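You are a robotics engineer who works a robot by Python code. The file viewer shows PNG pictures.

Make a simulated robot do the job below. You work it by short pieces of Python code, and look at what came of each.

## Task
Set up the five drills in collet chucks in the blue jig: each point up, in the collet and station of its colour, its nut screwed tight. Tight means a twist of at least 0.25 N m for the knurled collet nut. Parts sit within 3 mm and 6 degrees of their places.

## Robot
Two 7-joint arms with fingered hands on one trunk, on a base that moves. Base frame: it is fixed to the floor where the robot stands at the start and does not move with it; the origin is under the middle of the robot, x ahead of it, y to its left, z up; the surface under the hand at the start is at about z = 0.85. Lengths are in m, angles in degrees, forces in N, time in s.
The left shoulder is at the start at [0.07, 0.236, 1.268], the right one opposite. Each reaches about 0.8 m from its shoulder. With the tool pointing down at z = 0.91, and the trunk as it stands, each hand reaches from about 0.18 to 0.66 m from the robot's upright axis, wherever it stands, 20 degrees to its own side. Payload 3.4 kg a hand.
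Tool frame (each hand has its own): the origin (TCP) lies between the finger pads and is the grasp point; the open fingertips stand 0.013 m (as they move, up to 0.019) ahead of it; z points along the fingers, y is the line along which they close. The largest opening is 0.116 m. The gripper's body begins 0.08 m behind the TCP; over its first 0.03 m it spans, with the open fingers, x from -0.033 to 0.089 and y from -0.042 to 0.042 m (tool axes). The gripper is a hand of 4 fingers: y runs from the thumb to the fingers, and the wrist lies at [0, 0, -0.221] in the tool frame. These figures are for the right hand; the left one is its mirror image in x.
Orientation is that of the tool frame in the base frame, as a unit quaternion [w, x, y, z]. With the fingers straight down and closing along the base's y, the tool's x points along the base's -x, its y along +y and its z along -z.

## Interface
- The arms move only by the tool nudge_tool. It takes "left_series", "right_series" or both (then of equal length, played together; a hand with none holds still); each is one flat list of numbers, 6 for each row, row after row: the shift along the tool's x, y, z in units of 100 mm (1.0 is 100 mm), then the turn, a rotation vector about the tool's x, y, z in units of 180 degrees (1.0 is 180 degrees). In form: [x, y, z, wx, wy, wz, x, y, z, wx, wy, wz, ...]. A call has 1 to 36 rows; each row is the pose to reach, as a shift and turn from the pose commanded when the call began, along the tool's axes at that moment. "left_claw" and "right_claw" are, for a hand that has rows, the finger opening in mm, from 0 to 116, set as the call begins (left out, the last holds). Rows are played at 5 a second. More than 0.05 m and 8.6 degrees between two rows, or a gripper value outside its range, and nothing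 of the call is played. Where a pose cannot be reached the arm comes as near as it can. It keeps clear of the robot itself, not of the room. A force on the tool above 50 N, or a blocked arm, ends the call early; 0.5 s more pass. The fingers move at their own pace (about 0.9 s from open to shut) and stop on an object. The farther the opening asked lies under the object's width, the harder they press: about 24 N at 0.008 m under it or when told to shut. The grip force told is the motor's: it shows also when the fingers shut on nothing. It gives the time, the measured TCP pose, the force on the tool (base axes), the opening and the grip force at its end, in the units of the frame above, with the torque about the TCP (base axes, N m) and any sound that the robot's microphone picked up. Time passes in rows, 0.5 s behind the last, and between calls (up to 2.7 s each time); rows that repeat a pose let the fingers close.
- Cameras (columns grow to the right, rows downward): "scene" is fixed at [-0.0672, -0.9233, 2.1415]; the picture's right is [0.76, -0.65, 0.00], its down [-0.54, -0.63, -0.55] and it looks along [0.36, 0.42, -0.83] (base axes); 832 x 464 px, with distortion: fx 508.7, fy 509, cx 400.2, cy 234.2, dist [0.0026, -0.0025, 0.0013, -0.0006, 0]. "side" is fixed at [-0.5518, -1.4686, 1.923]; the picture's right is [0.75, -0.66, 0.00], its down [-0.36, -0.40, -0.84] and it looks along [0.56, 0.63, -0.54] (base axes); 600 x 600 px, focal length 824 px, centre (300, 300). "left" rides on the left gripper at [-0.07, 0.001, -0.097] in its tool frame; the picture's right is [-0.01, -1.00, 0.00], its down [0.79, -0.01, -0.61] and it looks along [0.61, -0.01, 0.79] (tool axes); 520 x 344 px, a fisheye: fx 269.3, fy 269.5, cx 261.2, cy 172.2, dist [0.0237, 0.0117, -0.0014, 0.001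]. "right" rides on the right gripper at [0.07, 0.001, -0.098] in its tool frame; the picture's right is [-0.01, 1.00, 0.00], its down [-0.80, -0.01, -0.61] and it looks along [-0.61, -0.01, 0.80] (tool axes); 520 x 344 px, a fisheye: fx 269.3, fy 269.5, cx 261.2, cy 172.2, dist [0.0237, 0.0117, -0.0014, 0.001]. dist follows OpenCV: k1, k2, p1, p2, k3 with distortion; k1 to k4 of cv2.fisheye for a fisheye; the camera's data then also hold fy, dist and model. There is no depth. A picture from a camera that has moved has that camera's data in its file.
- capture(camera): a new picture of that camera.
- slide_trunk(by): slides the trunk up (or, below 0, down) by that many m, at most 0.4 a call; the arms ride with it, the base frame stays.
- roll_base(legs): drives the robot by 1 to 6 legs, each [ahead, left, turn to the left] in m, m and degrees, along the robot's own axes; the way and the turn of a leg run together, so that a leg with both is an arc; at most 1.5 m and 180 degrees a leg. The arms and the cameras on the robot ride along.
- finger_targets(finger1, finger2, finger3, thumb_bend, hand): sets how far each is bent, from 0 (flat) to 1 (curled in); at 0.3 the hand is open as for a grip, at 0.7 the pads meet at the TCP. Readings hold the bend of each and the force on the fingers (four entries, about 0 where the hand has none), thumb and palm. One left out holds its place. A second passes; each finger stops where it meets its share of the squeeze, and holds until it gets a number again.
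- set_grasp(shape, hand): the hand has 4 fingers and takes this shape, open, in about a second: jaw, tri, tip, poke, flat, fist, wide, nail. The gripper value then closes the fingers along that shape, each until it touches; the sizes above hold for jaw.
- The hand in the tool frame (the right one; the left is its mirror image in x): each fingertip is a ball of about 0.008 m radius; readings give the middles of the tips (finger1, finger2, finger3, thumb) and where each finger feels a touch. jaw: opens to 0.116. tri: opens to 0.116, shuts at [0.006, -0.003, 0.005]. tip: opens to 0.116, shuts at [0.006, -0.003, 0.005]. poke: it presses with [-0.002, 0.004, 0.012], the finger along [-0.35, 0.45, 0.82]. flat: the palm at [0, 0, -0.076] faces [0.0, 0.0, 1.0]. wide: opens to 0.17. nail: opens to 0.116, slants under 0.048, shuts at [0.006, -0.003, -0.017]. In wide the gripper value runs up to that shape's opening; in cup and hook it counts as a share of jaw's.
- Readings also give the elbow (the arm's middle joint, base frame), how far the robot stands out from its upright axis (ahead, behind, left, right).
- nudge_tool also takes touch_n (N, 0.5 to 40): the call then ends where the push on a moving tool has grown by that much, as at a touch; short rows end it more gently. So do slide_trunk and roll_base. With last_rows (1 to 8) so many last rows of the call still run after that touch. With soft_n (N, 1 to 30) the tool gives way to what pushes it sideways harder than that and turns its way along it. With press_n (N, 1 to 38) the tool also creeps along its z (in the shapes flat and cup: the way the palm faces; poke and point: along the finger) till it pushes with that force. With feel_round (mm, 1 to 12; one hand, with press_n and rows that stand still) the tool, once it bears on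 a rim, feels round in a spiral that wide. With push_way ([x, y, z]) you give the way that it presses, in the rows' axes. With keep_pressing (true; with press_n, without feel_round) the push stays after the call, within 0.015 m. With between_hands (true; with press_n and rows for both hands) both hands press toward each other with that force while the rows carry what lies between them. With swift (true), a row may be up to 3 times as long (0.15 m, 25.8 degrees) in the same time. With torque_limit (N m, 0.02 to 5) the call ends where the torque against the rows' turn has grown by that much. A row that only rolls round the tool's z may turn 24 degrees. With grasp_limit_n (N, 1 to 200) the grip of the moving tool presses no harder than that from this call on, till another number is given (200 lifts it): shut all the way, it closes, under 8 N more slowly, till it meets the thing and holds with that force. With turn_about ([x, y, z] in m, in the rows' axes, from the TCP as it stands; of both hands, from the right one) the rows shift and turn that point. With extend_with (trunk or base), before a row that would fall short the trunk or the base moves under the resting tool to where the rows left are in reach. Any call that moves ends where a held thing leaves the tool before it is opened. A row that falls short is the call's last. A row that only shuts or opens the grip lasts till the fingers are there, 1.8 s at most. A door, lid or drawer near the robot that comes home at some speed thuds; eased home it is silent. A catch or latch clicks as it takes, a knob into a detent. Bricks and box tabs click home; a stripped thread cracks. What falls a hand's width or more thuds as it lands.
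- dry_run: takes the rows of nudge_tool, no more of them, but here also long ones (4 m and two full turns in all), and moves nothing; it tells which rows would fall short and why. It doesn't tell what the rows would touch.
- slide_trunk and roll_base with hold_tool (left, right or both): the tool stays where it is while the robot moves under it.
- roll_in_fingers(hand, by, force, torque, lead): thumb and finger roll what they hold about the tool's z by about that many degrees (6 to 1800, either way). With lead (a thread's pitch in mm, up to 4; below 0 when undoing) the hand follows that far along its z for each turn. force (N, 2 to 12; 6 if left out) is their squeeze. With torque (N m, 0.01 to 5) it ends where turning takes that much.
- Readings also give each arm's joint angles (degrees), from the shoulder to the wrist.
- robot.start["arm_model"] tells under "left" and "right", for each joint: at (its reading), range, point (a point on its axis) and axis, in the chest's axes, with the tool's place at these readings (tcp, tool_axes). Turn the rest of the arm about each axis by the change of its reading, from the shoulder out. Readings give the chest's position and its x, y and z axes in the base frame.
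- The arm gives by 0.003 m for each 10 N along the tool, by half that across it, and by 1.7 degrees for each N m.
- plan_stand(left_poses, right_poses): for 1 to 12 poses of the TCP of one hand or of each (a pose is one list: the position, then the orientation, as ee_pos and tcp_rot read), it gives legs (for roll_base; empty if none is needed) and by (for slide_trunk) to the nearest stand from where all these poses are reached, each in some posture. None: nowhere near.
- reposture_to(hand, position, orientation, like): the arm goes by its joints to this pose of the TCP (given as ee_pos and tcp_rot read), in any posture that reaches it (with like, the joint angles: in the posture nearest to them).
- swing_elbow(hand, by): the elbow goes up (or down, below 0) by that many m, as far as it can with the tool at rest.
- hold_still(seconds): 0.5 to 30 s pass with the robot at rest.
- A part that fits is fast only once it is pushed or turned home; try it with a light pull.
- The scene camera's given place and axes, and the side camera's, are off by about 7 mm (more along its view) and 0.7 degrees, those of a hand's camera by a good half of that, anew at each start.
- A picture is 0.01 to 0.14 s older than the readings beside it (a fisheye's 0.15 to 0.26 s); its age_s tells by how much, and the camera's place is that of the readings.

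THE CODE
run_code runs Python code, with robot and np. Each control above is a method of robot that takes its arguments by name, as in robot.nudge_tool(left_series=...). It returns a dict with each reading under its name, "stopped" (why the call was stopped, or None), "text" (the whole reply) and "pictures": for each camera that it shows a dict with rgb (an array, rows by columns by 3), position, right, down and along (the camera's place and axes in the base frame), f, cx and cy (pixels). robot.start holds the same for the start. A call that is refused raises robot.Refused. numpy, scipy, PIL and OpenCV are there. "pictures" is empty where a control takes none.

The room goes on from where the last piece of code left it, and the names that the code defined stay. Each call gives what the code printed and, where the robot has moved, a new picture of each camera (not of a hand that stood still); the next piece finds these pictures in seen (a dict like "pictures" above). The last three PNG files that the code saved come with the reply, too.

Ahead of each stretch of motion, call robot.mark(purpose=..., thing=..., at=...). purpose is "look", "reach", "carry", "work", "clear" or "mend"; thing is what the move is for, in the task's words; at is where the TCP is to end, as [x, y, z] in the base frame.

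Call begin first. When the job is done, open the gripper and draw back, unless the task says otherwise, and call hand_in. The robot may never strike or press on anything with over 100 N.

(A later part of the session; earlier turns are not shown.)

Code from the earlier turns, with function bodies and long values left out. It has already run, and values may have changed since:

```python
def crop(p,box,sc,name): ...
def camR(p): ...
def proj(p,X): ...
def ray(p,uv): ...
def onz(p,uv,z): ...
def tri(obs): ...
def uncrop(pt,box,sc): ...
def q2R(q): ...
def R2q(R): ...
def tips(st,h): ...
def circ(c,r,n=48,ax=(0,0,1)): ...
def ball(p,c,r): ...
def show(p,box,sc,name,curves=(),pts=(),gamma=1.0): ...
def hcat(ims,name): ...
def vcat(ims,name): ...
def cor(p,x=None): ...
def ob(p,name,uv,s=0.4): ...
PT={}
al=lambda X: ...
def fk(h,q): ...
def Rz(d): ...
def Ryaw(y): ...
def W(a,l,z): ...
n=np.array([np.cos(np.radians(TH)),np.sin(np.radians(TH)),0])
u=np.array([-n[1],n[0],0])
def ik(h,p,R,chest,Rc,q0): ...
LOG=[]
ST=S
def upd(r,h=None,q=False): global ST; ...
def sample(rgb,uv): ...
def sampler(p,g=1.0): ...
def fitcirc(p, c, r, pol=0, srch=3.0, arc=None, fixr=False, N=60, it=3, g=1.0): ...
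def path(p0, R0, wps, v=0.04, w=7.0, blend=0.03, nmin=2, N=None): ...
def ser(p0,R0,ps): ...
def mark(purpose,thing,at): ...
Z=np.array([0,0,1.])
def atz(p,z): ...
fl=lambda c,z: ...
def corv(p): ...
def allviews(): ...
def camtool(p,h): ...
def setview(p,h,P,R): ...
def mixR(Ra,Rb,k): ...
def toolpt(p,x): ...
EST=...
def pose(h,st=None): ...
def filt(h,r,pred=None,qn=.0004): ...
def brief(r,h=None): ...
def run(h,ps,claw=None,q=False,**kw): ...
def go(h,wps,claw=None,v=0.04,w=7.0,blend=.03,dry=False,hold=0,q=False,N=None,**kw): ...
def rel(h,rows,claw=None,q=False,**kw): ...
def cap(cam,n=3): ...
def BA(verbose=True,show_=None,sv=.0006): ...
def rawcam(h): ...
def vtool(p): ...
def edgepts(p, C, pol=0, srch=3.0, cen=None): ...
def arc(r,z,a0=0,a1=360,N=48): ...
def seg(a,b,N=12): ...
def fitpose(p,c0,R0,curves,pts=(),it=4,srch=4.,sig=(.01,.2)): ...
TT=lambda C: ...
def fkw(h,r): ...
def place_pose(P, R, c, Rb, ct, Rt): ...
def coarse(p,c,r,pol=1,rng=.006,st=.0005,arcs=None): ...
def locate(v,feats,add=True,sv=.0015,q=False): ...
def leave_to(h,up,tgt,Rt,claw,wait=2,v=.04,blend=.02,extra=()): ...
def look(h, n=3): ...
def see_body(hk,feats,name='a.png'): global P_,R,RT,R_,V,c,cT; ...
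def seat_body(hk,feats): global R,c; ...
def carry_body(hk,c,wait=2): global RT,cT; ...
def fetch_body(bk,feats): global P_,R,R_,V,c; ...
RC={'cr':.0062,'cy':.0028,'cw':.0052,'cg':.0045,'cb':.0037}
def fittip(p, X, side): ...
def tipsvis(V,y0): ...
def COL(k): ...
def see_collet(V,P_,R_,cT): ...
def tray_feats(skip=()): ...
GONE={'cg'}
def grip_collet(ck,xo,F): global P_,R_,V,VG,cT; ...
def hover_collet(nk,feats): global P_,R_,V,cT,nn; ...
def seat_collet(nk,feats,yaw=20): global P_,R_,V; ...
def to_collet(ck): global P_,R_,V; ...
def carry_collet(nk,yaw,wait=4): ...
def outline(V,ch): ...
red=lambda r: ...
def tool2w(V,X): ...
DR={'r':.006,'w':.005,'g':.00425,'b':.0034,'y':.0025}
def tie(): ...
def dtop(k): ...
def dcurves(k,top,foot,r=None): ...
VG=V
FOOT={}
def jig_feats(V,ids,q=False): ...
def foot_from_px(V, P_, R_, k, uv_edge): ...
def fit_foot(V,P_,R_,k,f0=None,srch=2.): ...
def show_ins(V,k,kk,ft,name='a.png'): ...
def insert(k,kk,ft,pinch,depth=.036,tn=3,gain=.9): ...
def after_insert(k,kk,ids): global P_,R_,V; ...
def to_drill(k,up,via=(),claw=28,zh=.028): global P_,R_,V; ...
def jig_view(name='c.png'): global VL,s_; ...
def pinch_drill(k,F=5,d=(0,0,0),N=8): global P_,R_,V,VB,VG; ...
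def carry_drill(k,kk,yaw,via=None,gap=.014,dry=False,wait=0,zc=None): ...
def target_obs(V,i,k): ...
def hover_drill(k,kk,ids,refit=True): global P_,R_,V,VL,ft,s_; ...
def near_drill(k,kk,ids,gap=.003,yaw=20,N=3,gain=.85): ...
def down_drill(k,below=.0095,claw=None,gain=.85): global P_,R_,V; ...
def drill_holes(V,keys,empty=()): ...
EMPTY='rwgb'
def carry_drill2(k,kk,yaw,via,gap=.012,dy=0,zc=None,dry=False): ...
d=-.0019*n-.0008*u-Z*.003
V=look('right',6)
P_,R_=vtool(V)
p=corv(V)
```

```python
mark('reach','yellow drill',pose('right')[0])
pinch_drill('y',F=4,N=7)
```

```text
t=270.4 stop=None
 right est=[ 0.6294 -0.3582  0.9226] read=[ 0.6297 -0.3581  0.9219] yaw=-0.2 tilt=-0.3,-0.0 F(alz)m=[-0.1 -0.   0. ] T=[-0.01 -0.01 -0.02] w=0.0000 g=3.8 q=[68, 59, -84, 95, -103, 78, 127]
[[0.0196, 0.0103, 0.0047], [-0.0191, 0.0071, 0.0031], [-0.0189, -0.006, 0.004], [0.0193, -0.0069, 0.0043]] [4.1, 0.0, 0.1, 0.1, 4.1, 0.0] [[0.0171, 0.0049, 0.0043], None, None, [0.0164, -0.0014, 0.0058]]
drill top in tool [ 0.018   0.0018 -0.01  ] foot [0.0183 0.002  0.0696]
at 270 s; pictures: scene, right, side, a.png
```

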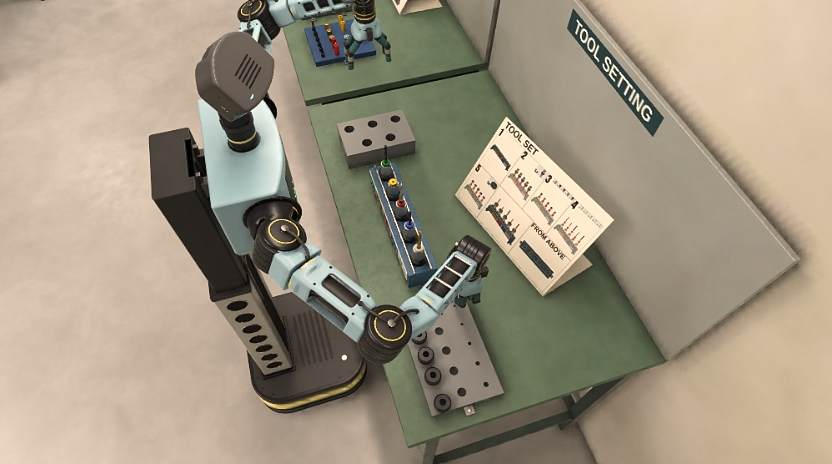

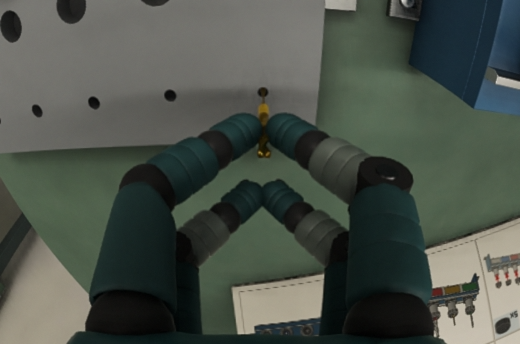

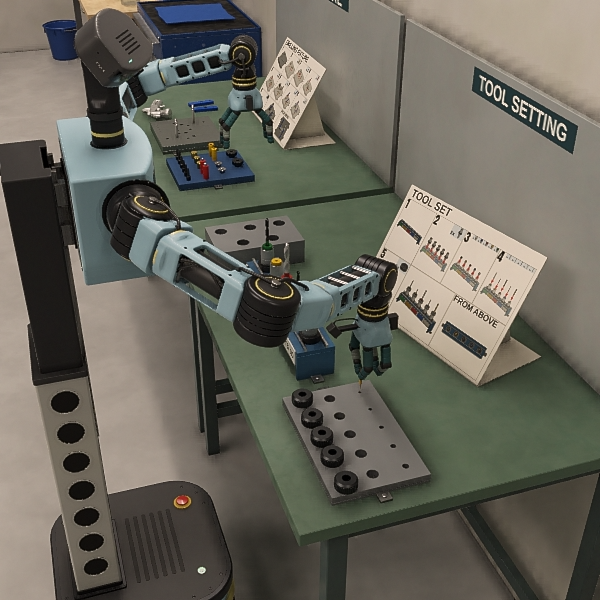

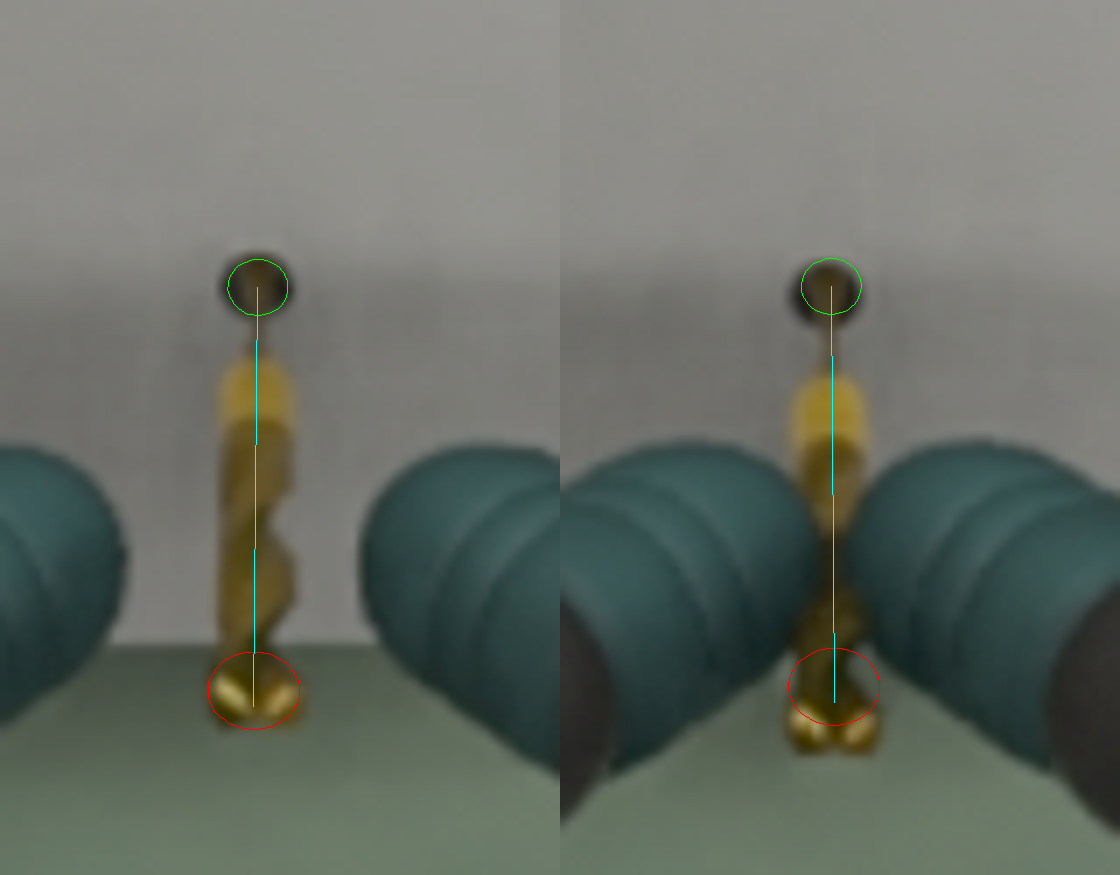

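```python
for r in LOG:
    t=r.get('right_touch')
    if t and r.get('time',r.get('t',0))>180 and any(x is not None for x in t):
        f=r['right_fingertips']; print(round(r.get('time',r.get('t',0)),1), f[0],f[3],round(f[0][1]-f[3][1],4), r['right_finger forces'],t[0],t[3])
print([k for k in LOG[-1].keys()])
```

```text
181.9 [0.0194, 0.0169, 0.0038] [0.0183, -0.0181, 0.0038] 0.035 [6.6, 0.0, 0.1, 0.0, 6.6, 0.0] [0.0193, 0.011, 0.0028] [0.0202, -0.0133, 0.003]
184.6 [0.0194, 0.0169, 0.0038] [0.0183, -0.0181, 0.0038] 0.035 [6.9, 0.0, 0.0, 0.1, 7.1, 0.0] [0.0201, 0.0107, 0.0042] [0.0195, -0.013, 0.0033]
193.5 [0.0187, 0.0133, 0.0044] [0.0189, -0.0113, 0.0046] 0.0246 [3.7, 0.0, 0.0, 0.1, 3.5, 0.0] [0.0172, 0.0077, 0.0055] [0.017, -0.0053, 0.0045]
195.1 [0.0187, 0.0133, 0.0044] [0.0189, -0.0113, 0.0046] 0.0246 [4.6, 0.0, 0.0, 0.1, 4.4, 0.0] [0.0165, 0.007, 0.0053] [0.0174, -0.0052, 0.0045]
200.8 [0.0186, 0.012, 0.0049] [0.0189, -0.0113, 0.0046] 0.0233 [5.0, 0.0, 0.0, 0.0, 5.1, 0.0] [0.0163, 0.007, 0.0049] [0.0168, -0.0043, 0.0052]
202.5 [0.0186, 0.012, 0.0049] [0.0189, -0.0113, 0.0046] 0.0233 [5.0, 0.0, 0.0, 0.1, 4.9, 0.0] [0.0166, 0.0071, 0.0052] [0.0166, -0.0047, 0.0048]
206.3 [0.0191, 0.0046, 0.0018] [0.0192, -0.0063, 0.0024] 0.0109 [1.3, 0.1, 0.0, 0.0, 0.1, 0.0] [0.0157, 0.0009, 0.0032] None
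215.6 [0.0196, 0.0125, 0.0057] [0.0189, -0.0076, 0.0055] 0.0201 [5.7, 0.0, 0.0, 0.1, 5.7, 0.0] [0.0202, 0.0069, 0.0049] [0.0197, -0.0022, 0.005]
220.3 [0.0196, 0.0125, 0.0057] [0.0189, -0.0076, 0.0055] 0.0201 [5.7, 0.1, 0.0, 0.0, 5.6, 0.0] [0.0204, 0.0072, 0.0051] [0.0203, -0.0027, 0.0051]
221.2 [0.0196, 0.0125, 0.0057] [0.0189, -0.0076, 0.0055] 0.0201 [5.6, 0.0, 0.1, 0.0, 5.7, 0.0] [0.0201, 0.0062, 0.0047] [0.0197, -0.0015, 0.0045]
224.3 [0.0193, 0.0122, 0.0049] [0.0189, -0.0076, 0.0055] 0.0198 [5.7, 0.0, 0.1, 0.1, 5.7, 0.0] [0.0211, 0.0075, 0.0052] [0.0197, -0.0026, 0.0054]
232.0 [0.0189, 0.012, 0.0052] [0.0188, -0.0073, 0.0041] 0.0193 [3.4, 0.0, 0.0, 0.1, 3.4, 0.0] [0.0206, 0.0054, 0.0045] [0.0199, -0.0017, 0.0048]
238.4 [0.0189, 0.012, 0.0052] [0.0188, -0.0073, 0.0041] 0.0193 [4.2, 0.0, 0.0, 0.1, 4.1, 0.0] [0.0203, 0.006, 0.0045] [0.0196, -0.0024, 0.0049]
239.5 [0.0189, 0.012, 0.0052] [0.0188, -0.0073, 0.0041] 0.0193 [4.1, 0.0, 0.0, 0.0, 4.1, 0.0] [0.02, 0.0053, 0.0055] [0.0189, -0.002, 0.0047]
242.5 [0.0189, 0.012, 0.0052] [0.0188, -0.0073, 0.0041] 0.0193 [4.3, 0.0, 0.0, 0.0, 4.1, 0.0] [0.0202, 0.0068, 0.005] [0.0201, -0.0018, 0.0048]
252.3 [0.0194, 0.0109, 0.005] [0.0191, -0.0072, 0.0051] 0.0181 [5.0, 0.0, 0.1, 0.0, 5.1, 0.0] [0.0201, 0.0057, 0.0049] [0.0201, -0.0003, 0.0053]
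257.2 [0.0194, 0.0109, 0.005] [0.0191, -0.0072, 0.0051] 0.0181 [4.9, 0.0, 0.1, 0.0, 4.8, 0.0] [0.0202, 0.0055, 0.0051] [0.0202, -0.0014, 0.0052]
258.3 [0.0194, 0.0109, 0.005] [0.0191, -0.0072, 0.0051] 0.0181 [4.9, 0.0, 0.0, 0.1, 4.9, 0.1] [0.02, 0.0055, 0.0052] [0.0199, -0.001, 0.0054]
261.6 [0.0194, 0.0109, 0.005] [0.0191, -0.0072, 0.0051] 0.0181 [5.0, 0.1, 0.1, 0.1, 5.0, 0.0] [0.0198, 0.0055, 0.0051] [0.0193, -0.0012, 0.0055]
270.4 [0.0196, 0.0103, 0.0047] [0.0193, -0.0069, 0.0043] 0.0172 [4.1, 0.0, 0.1, 0.1, 4.1, 0.0] [0.0171, 0.0049, 0.0043] [0.0164, -0.0014, 0.0058]
['stopped', 'text', 't', 'left_ee_pos', 'left_tcp_rot', 'left_force', 'left_mean force', 'left_ft_torque', 'left_gripper_width', 'left_grasp_force', 'left_shape', 'left_bend', 'left_finger forces', 'left_fingertips', 'left_joint angles', 'left_elbow', 'right_ee_pos', 'right_tcp_rot', 'right_force', 'right_mean force', 'right_ft_torque', 'right_gripper_width', 'right_grasp_force', 'right_shape', 'right_bend', 'right_finger forces', 'right_fingertips', 'right_touch', 'right_joint angles', 'right_elbow', "right joints allow a turn about the tool's z of", 'trunk travel left (down, up)', 'robot x, y, heading', 'stands out', 'chest position', 'chest axes', 'pictures']
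at 270 s; pictures: none, as the robot has not moved
```

```python
mark('carry','yellow drill',PT['k2']+Z*.08)
d=-.0014*n
r=rel('right',[d+Z*.001,d+Z*.005,d+Z*.009])
print(r['right_fingertips'],r['right_finger forces'],r.get('right_touch'))
V=look('right',6); drill_holes(V,'wgby','rwgb'); BA(False,sv=.001); P_,R_=vtool(V); EST['right']=[P_,R_,.0006**2]
print(al(P_),'hole in tool',R_.T@(PT['dby']-P_))
hcat([show(v,(225,50,305,175),7,None,gamma=.7) for v in (VG,V)],'a.png')
```

```text
t=271.4 stop=None
 right est=[ 0.6277 -0.3591  0.9321] read=[ 0.6278 -0.3588  0.931 ] yaw=-0.2 tilt=-0.3,-0.0 F(alz)=[-0.8  0.4  0.2] T=[-0.01 -0.    0.01] w=0.0000 g=4.1 q=[69, 60, -84, 96, -102, 79, 127]
[[0.0196, 0.0103, 0.0047], [-0.0191, 0.0071, 0.0031], [-0.0189, -0.006, 0.004], [0.0193, -0.0069, 0.0043]] [4.1, 0.1, 0.1, 0.0, 4.1, 0.0] [[0.0168, 0.0036, 0.0048], None, None, [0.0166, -0.0014, 0.0052]]
 hole w [ 0.9 -3.9  0. ] 0.0055 0.01 60
 hole g [ 0.9 -2.8  0. ] 0.0047 0.01 60
 hole b [ 0.8 -1.6  0. ] 0.0039 0.09 60
 hole y [ 1.  -0.4  0. ] 0.0035 0.21 36
[[ 0.6272 -0.3582  0.9295]] hole in tool [0.0164 0.0008 0.0603]
at 271 s; pictures: scene, right, side, a.png
```

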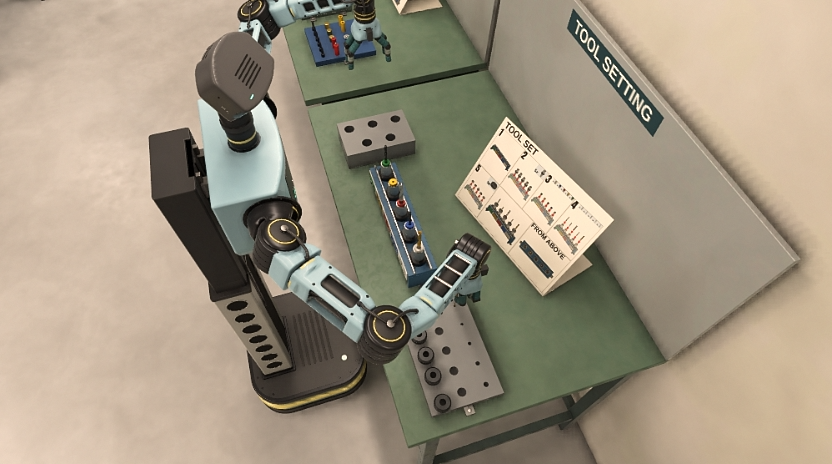

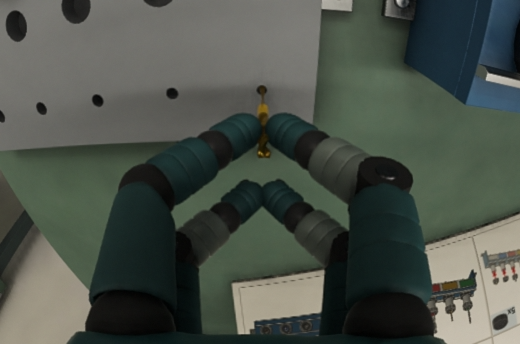

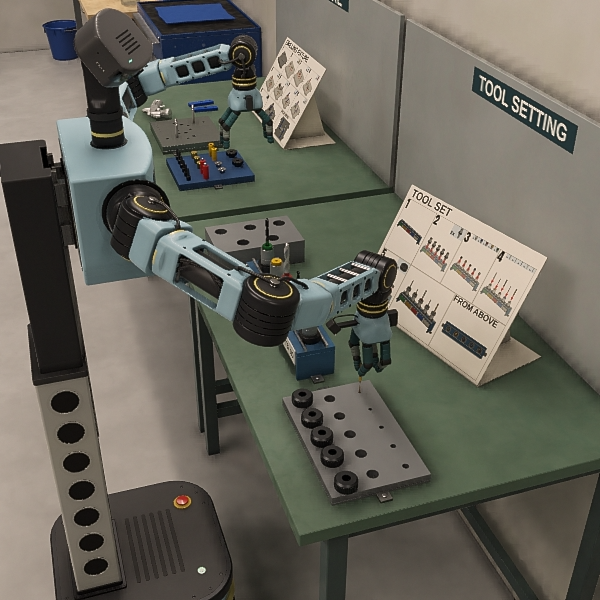

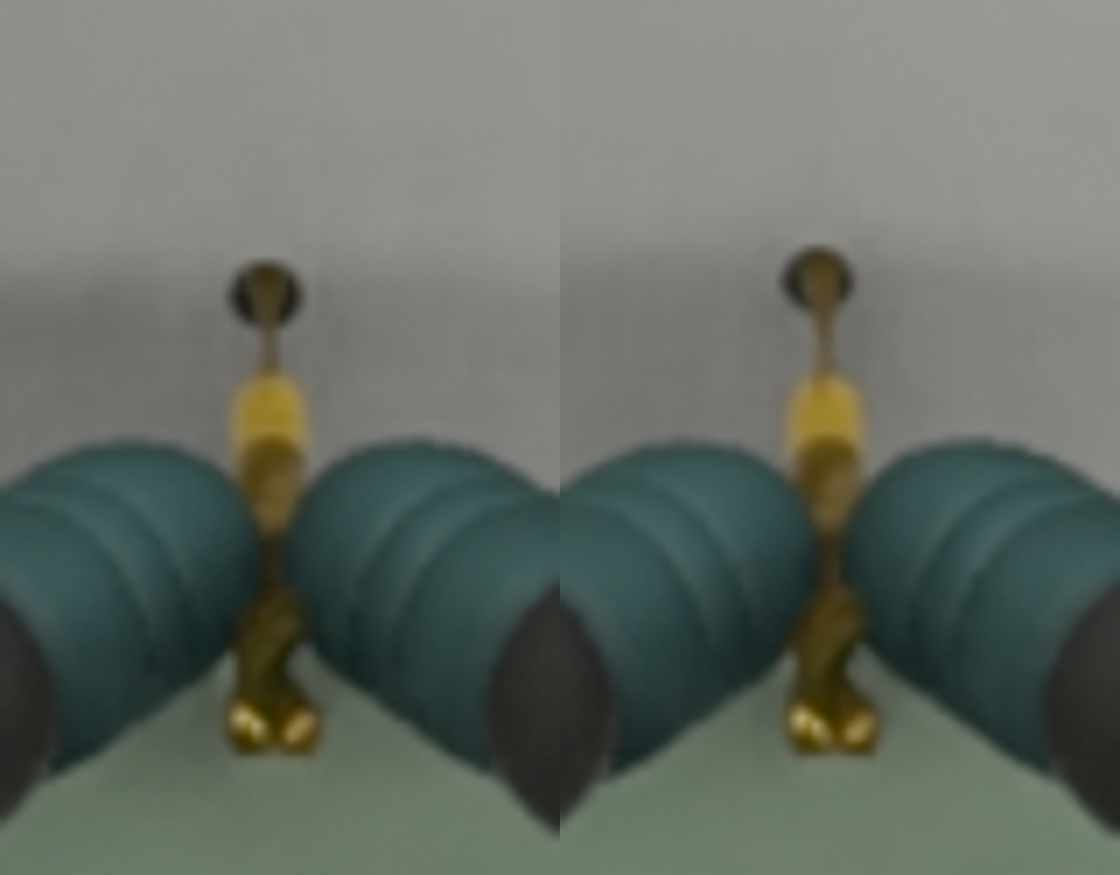

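```python
EMPTY='rwgby'
FOOT['y']=np.array([.0168,.0010,.0696]); VG=V
via=[(.615,-.22),(.612,-.02)]
r=carry_drill('y','k2',20,via=via,gap=.012,zc=1.088,dry=True)
if 'every row' in r['text']:
    mark('carry','yellow drill',PT['k2']+Z*.012-Ryaw(20)@FOOT['y'])
    carry_drill('y','k2',20,via=via,gap=.012,zc=1.088)
    hover_drill('y','k2',[])
```

```text
19 rows: every row is in reach
t=276.7 stop=None
 right est=[0.5677 0.0233 1.0665] read=[0.569  0.0233 1.0667] yaw=20.0 tilt=0.0,-0.1 F(alz)=[ 0.  -0.1  0.3] T=[ 0.03 -0.01  0.02] w=0.0000 g=4.1 q=[88, 2, -84, 83, -93, 96, 151]
[[0.0196, 0.0103, 0.0047], [-0.0191, 0.0071, 0.0031], [-0.0189, -0.006, 0.004], [0.0193, -0.0069, 0.0043]] [4.0, 0.1, 0.0, 0.0, 4.0, 0.1] [[0.017, 0.0048, 0.0036], None, None, [0.0169, -0.0011, 0.0048]]
  nose [-0.4 -0.   0. ] 0.25 26  hole [-0.5  0.2  0. ] 0.11 34
foot fit [0.0158 0.0012 0.0696] 0.29412408816279895 28 used [0.0158 0.0012 0.0696] [[ 2.397   0.1207 12.7121]]
(np.int64(235), np.int64(51), np.int64(291), np.int64(117))
at 277 s; pictures: scene, right, side, a.png, b.png
```

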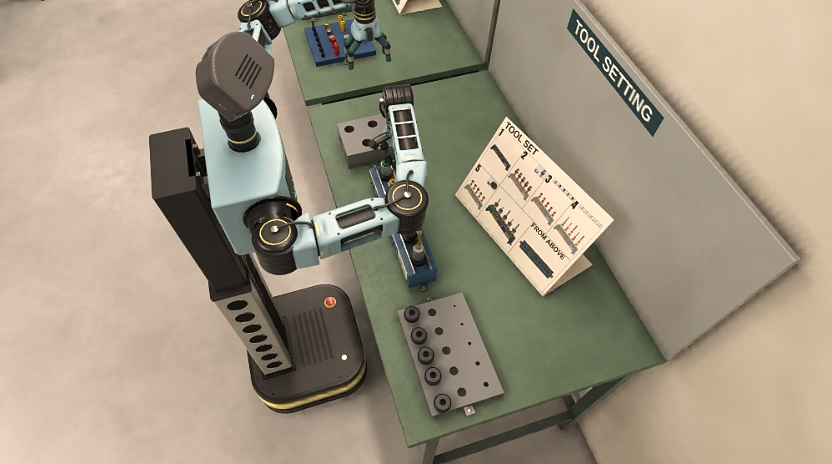

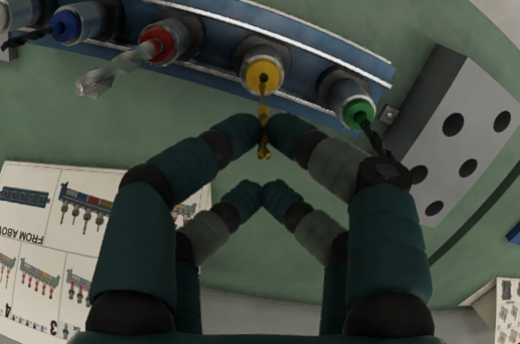

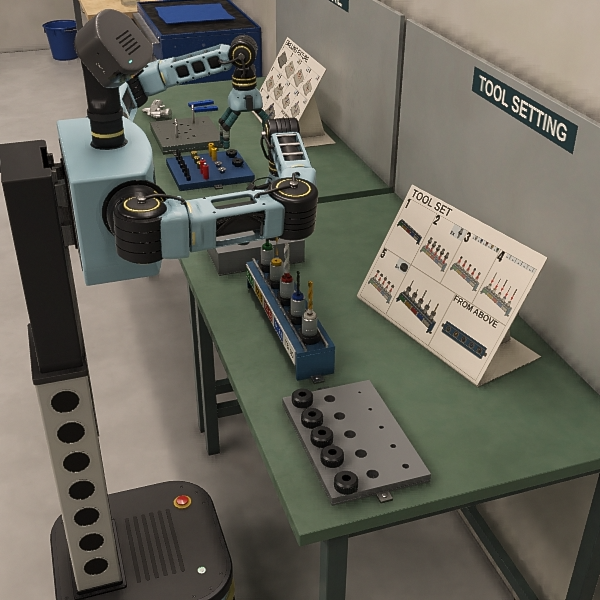

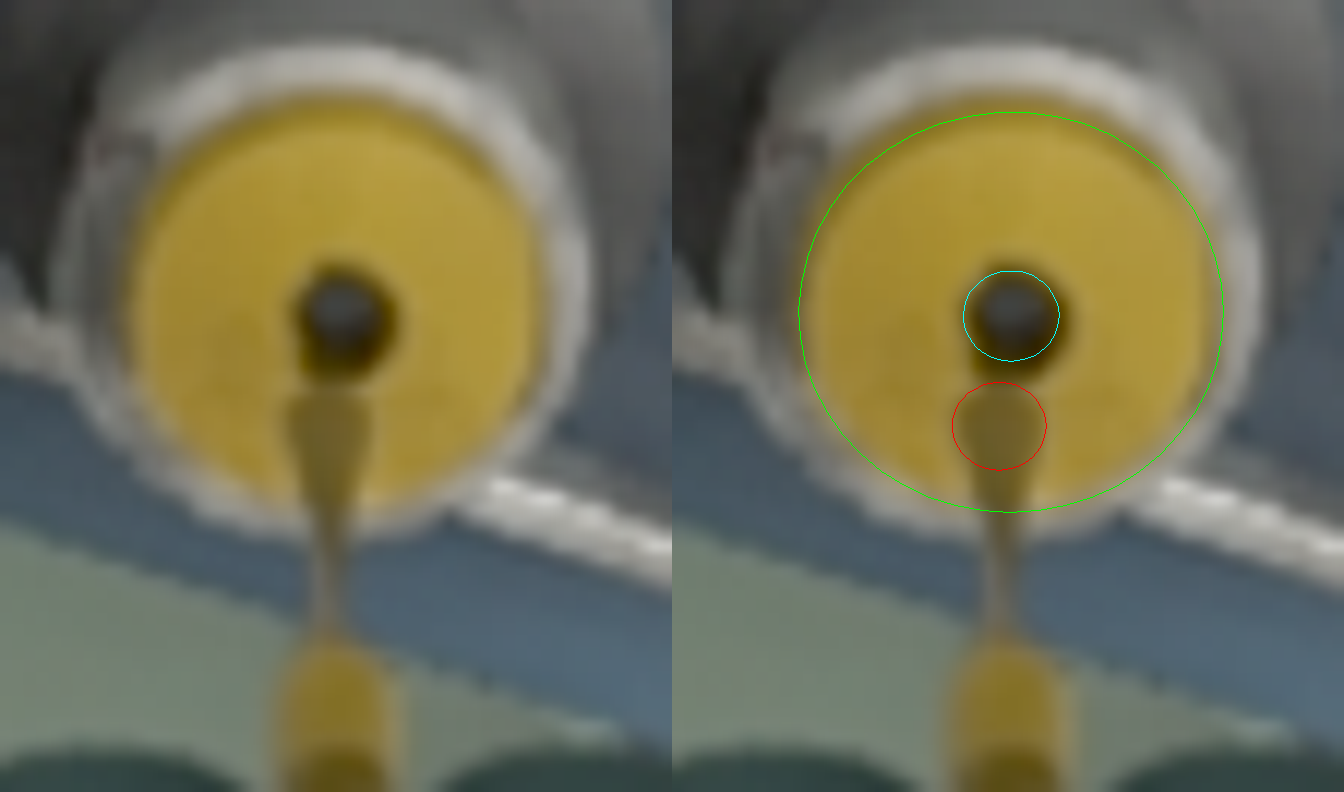

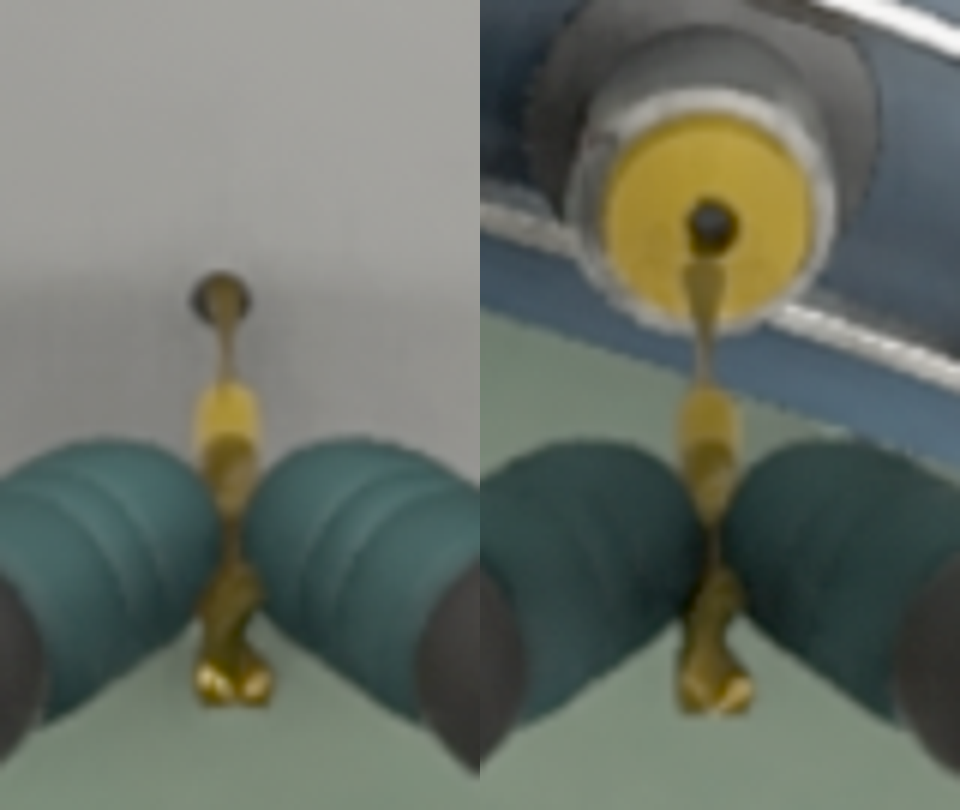

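```python
near_drill('y','k2',[],gain=.8); print(ST['right_fingertips'],ST['right_finger forces'],ST.get('right_touch'))
```

```text
t=277.9 stop=None
 right est=[0.5661 0.0227 1.0571] read=[0.5662 0.0226 1.0567] yaw=20.0 tilt=0.0,-0.1 F(alz)=[-0.6  0.4 -0.3] T=[ 0.01 -0.02 -0.03] w=0.0000 g=3.9 q=[86, 1, -84, 84, -94, 96, 152]
  nose [ 0.1 -1.1  0. ] 0.09 20  hole [ 0.2 -0.5  0. ] 0.13 28
foot fit [0.0159 0.0012 0.0696] 0.062366537964794334 25 used [0.0158 0.0012 0.0696] [[ 1.1862 -0.3046  3.0473]]
(np.int64(235), np.int64(57), np.int64(291), np.int64(123))
[[0.0196, 0.0103, 0.0047], [-0.0191, 0.0071, 0.0031], [-0.0189, -0.006, 0.004], [0.0193, -0.0069, 0.0043]] [4.0, 0.0, 0.1, 0.0, 3.9, 0.0] [[0.0166, 0.0046, 0.0037], None, None, [0.0165, -0.001, 0.0052]]
at 278 s; pictures: scene, right, side, a.png, b.png
```

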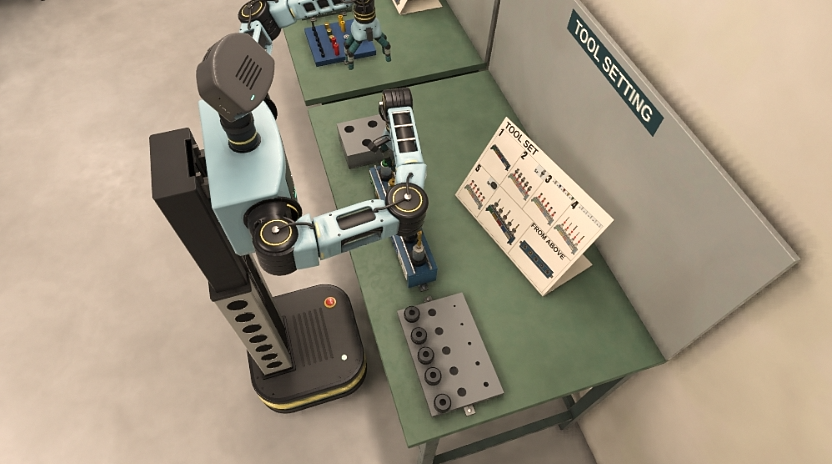

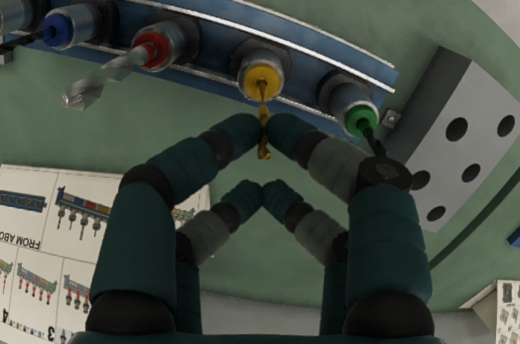

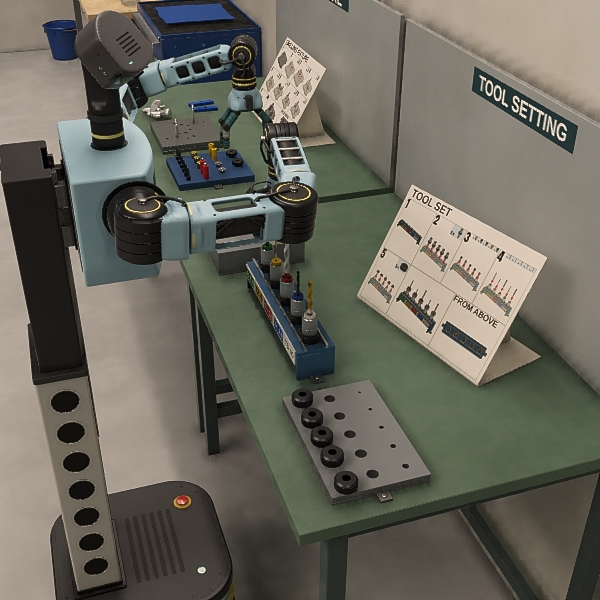

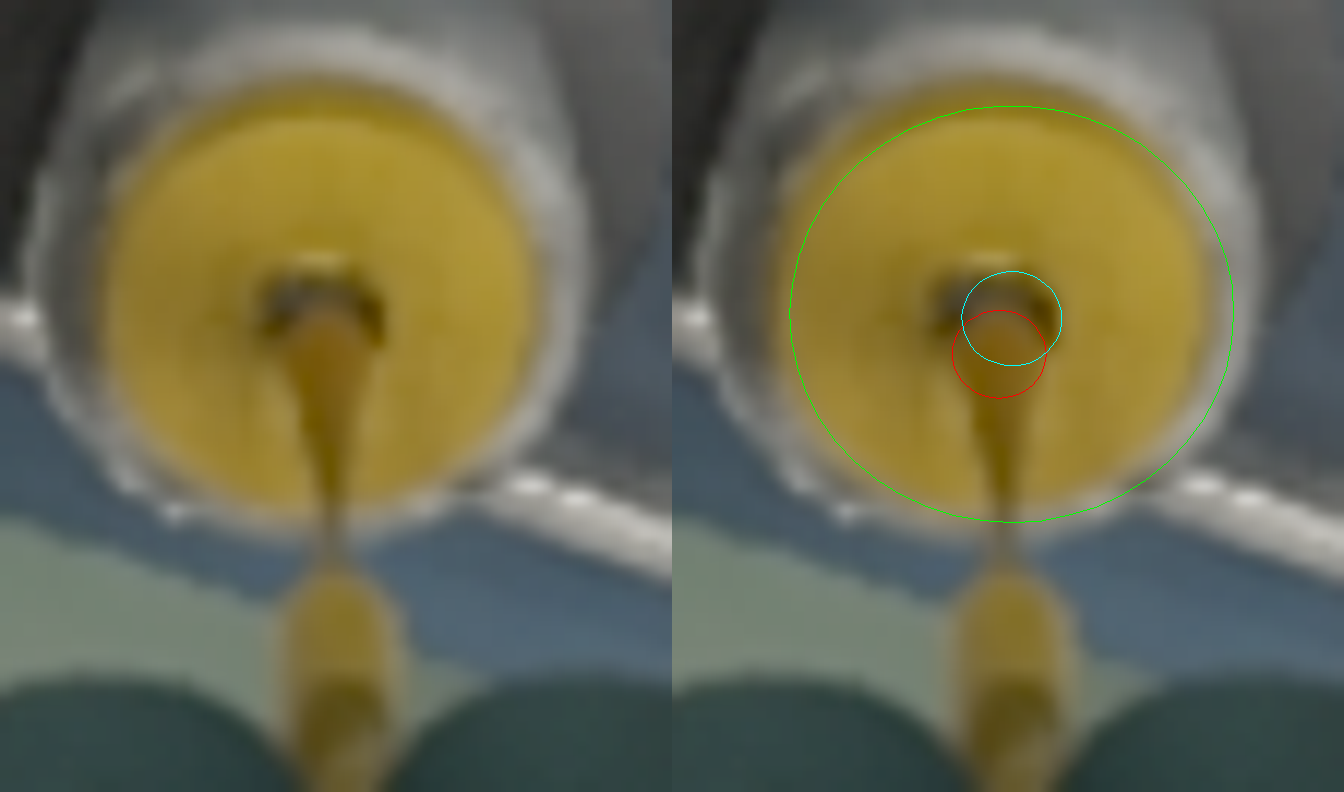

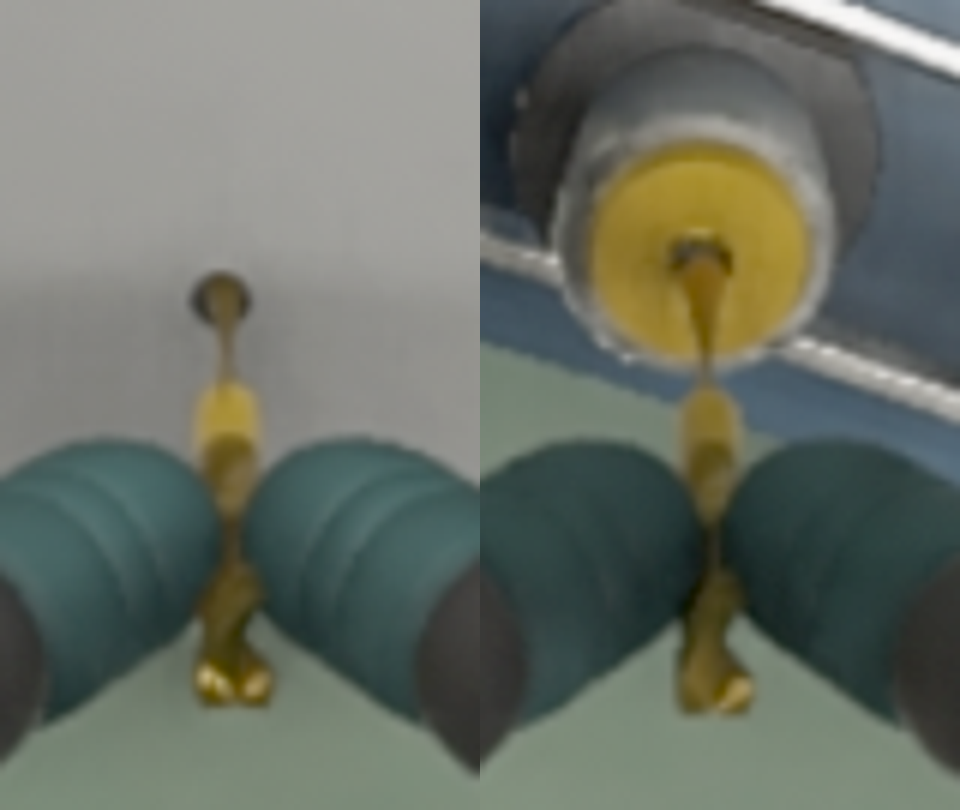

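```python
VI=V; ft2=PT['k2']+R_@np.array([-.0009,.0003,0])+Z*.003
insert('y','k2',ft2,(.0160,.0015,.005),depth=.024,tn=2,gain=.95); after_insert('y','k2',[])
```

```text
t=280.7 stop=None
 right est=[0.5653 0.0228 1.0302] read=[0.5642 0.0231 1.0299] yaw=20.1 tilt=0.1,-0.2 F(alz)=[ 0.6  0.1 -0.1] T=[-0.03 -0.01  0.02] w=0.0000 g=3.3 q=[84, 2, -86, 84, -96, 93, 152]
[[0.0196, 0.0103, 0.0047], [-0.0191, 0.0071, 0.0031], [-0.0189, -0.006, 0.004], [0.0193, -0.0069, 0.0043]] [4.0, 0.0, 0.1, 0.1, 4.1, 0.1] [[0.0178, 0.0045, 0.0039], None, None, [0.0166, -0.0003, 0.0048]]
foot by the carried offset [[ -1.3058  -0.8275 -23.3989]]
at 281 s; pictures: scene, right, side, a.png
```

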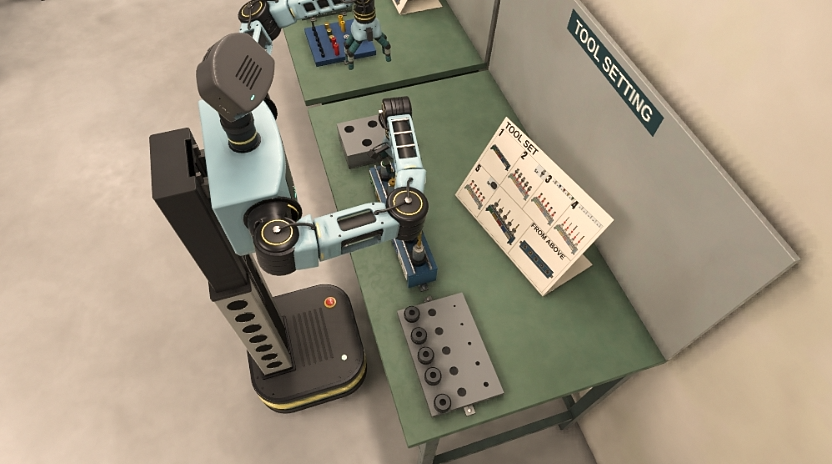

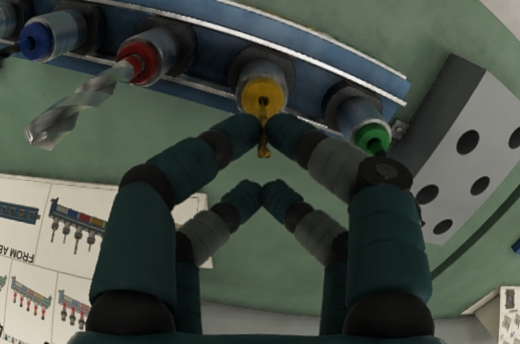

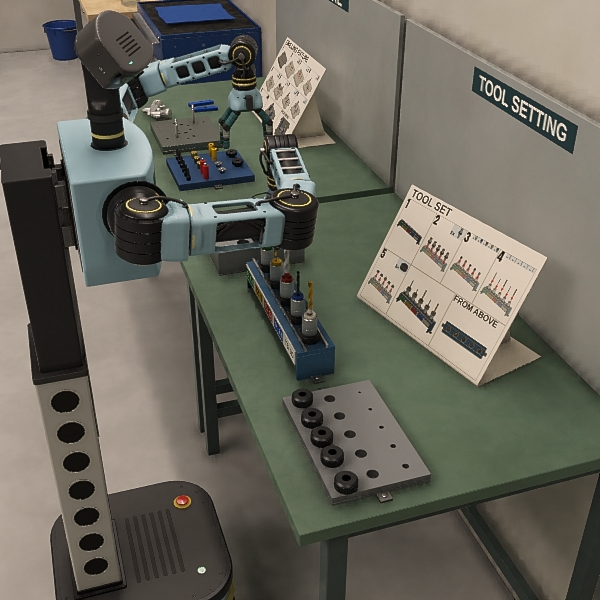

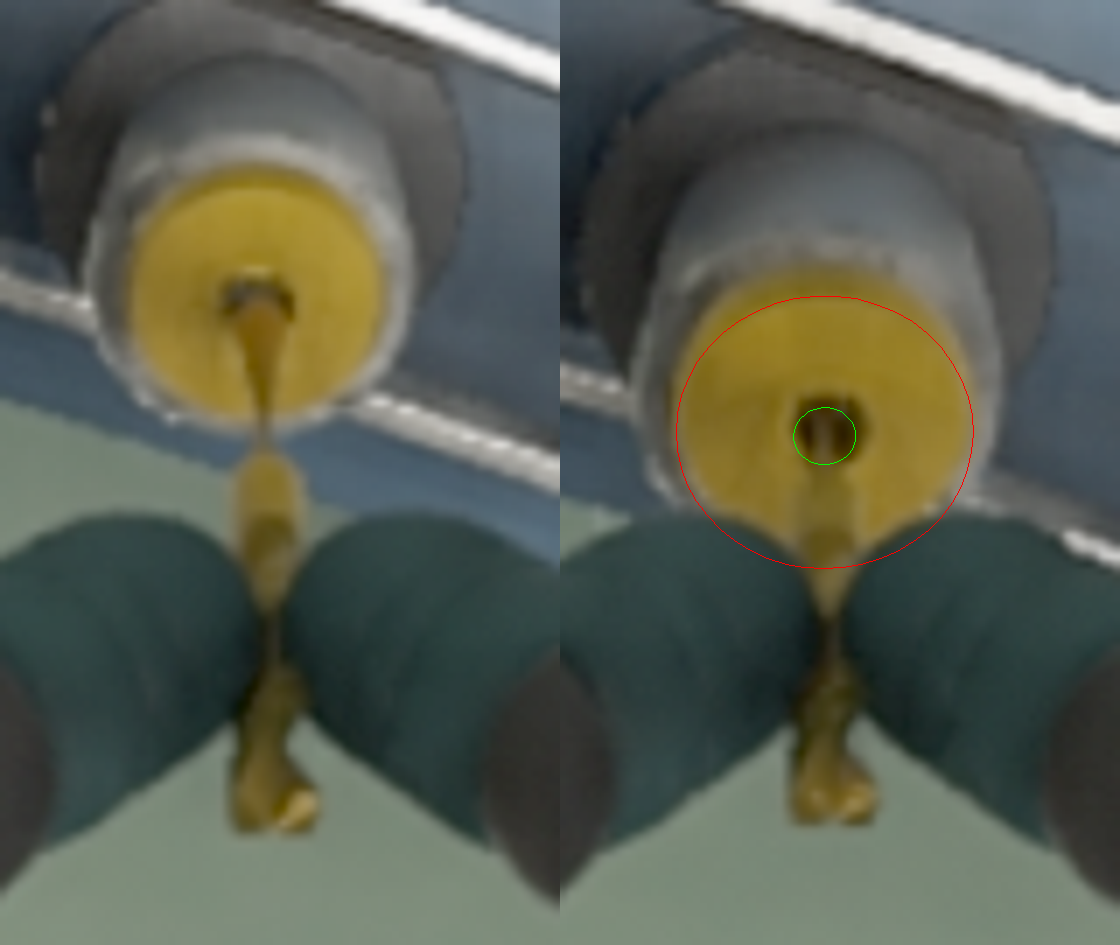

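```python
print(GONE, RC)
p0,R0=pose('right')
hov=PT['nut1']+Z*.040
wps=[(atz(p0,1.105),Ryaw(20)),(W(.50,-.25,1.10),Ryaw(80)),(hov,Ryaw(90))]
r=go('right',wps+[(hov-Z*.04,Ryaw(90))],dry=True,blend=.03)
if 'every row' in r['text']:
    mark('reach','first nut',PT['nut1'])
    run('right',[(p0,R0)]*2+path(p0,R0,wps,v=.042,w=8,blend=.03),claw=34)
    V=look('right',5)
```

```text
{'cw', 'cb', 'cr', 'cy', 'cg'} {'cr': 0.0062, 'cy': 0.0028, 'cw': 0.0052, 'cg': 0.0045, 'cb': 0.0037}
20 rows: every row is in reach
t=285.9 stop=None
 right est=[ 0.4897 -0.3499  0.9282] read=[ 0.4889 -0.3501  0.9273] yaw=89.9 tilt=-0.1,0.0 F(alz)=[ 0.   0.4 -0.2] T=[ 0.   -0.01 -0.02] w=0.0327 g=0.1 q=[61, 80, -84, 130, -109, 76, 51]
at 286 s; pictures: scene, right, side
```

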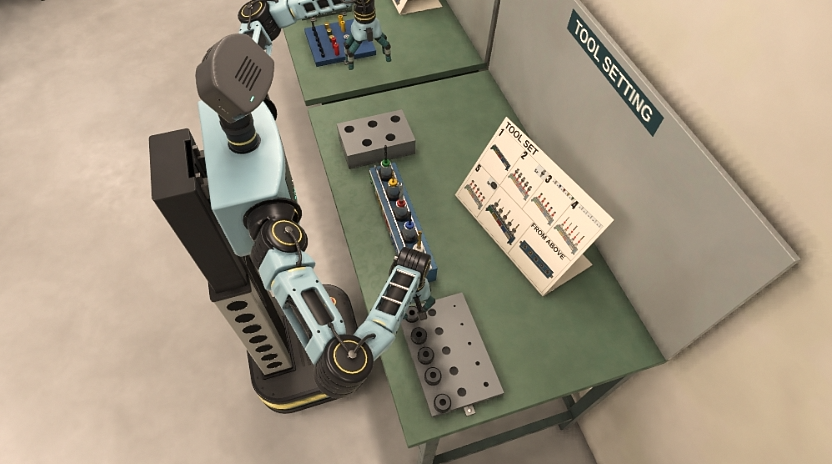

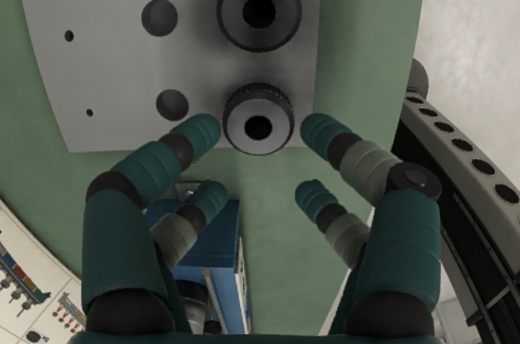

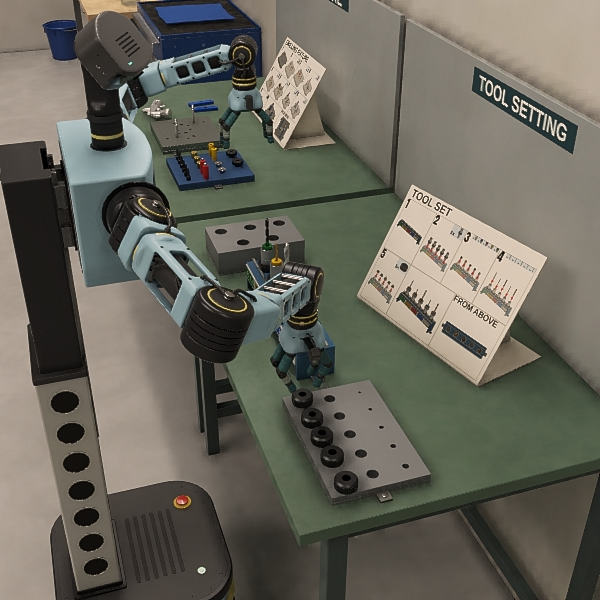

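```python
P_,R_=locate(V,[('nut1',.0081),('e1',.0112),('e2',.0112),('dby',.0031),('dbb',.0038)],sv=.001); EST['right']=[P_,R_,.0006**2]
print(al(P_),'nut in tool',R_.T@(PT['nut1']-P_))
p=corv(V); c=PT['nut1']
hcat([show(p,(205,0,315,170),6,None,gamma=.55),show(p,(205,0,315,170),6,None,[circ(c,.0081),circ(c,.017),circ(c-Z*.003,.0205),circ(atz(c,.869),.0205)],gamma=.55)],'a.png')
jig_view()
```

```text
nut1 [-0.7 -0.9  0. ] 0.008 0.1 60 True
  e1 [-0.3 -0.6  0. ] 0.0112 0.1 60 True
  e2 [-0.3 -0.4  0. ] 0.0112 0.1 50 True
  dby [-0.6 -0.8  0. ] 0.0028 0.01 60 True
  dbb [-0.5 -0.5  0. ] 0.0038 0.1 60 True
[[ 0.489  -0.3491  0.9295]] nut in tool [ 0.0007 -0.0014  0.0405]
at 286 s; pictures: a.png, c.png
```

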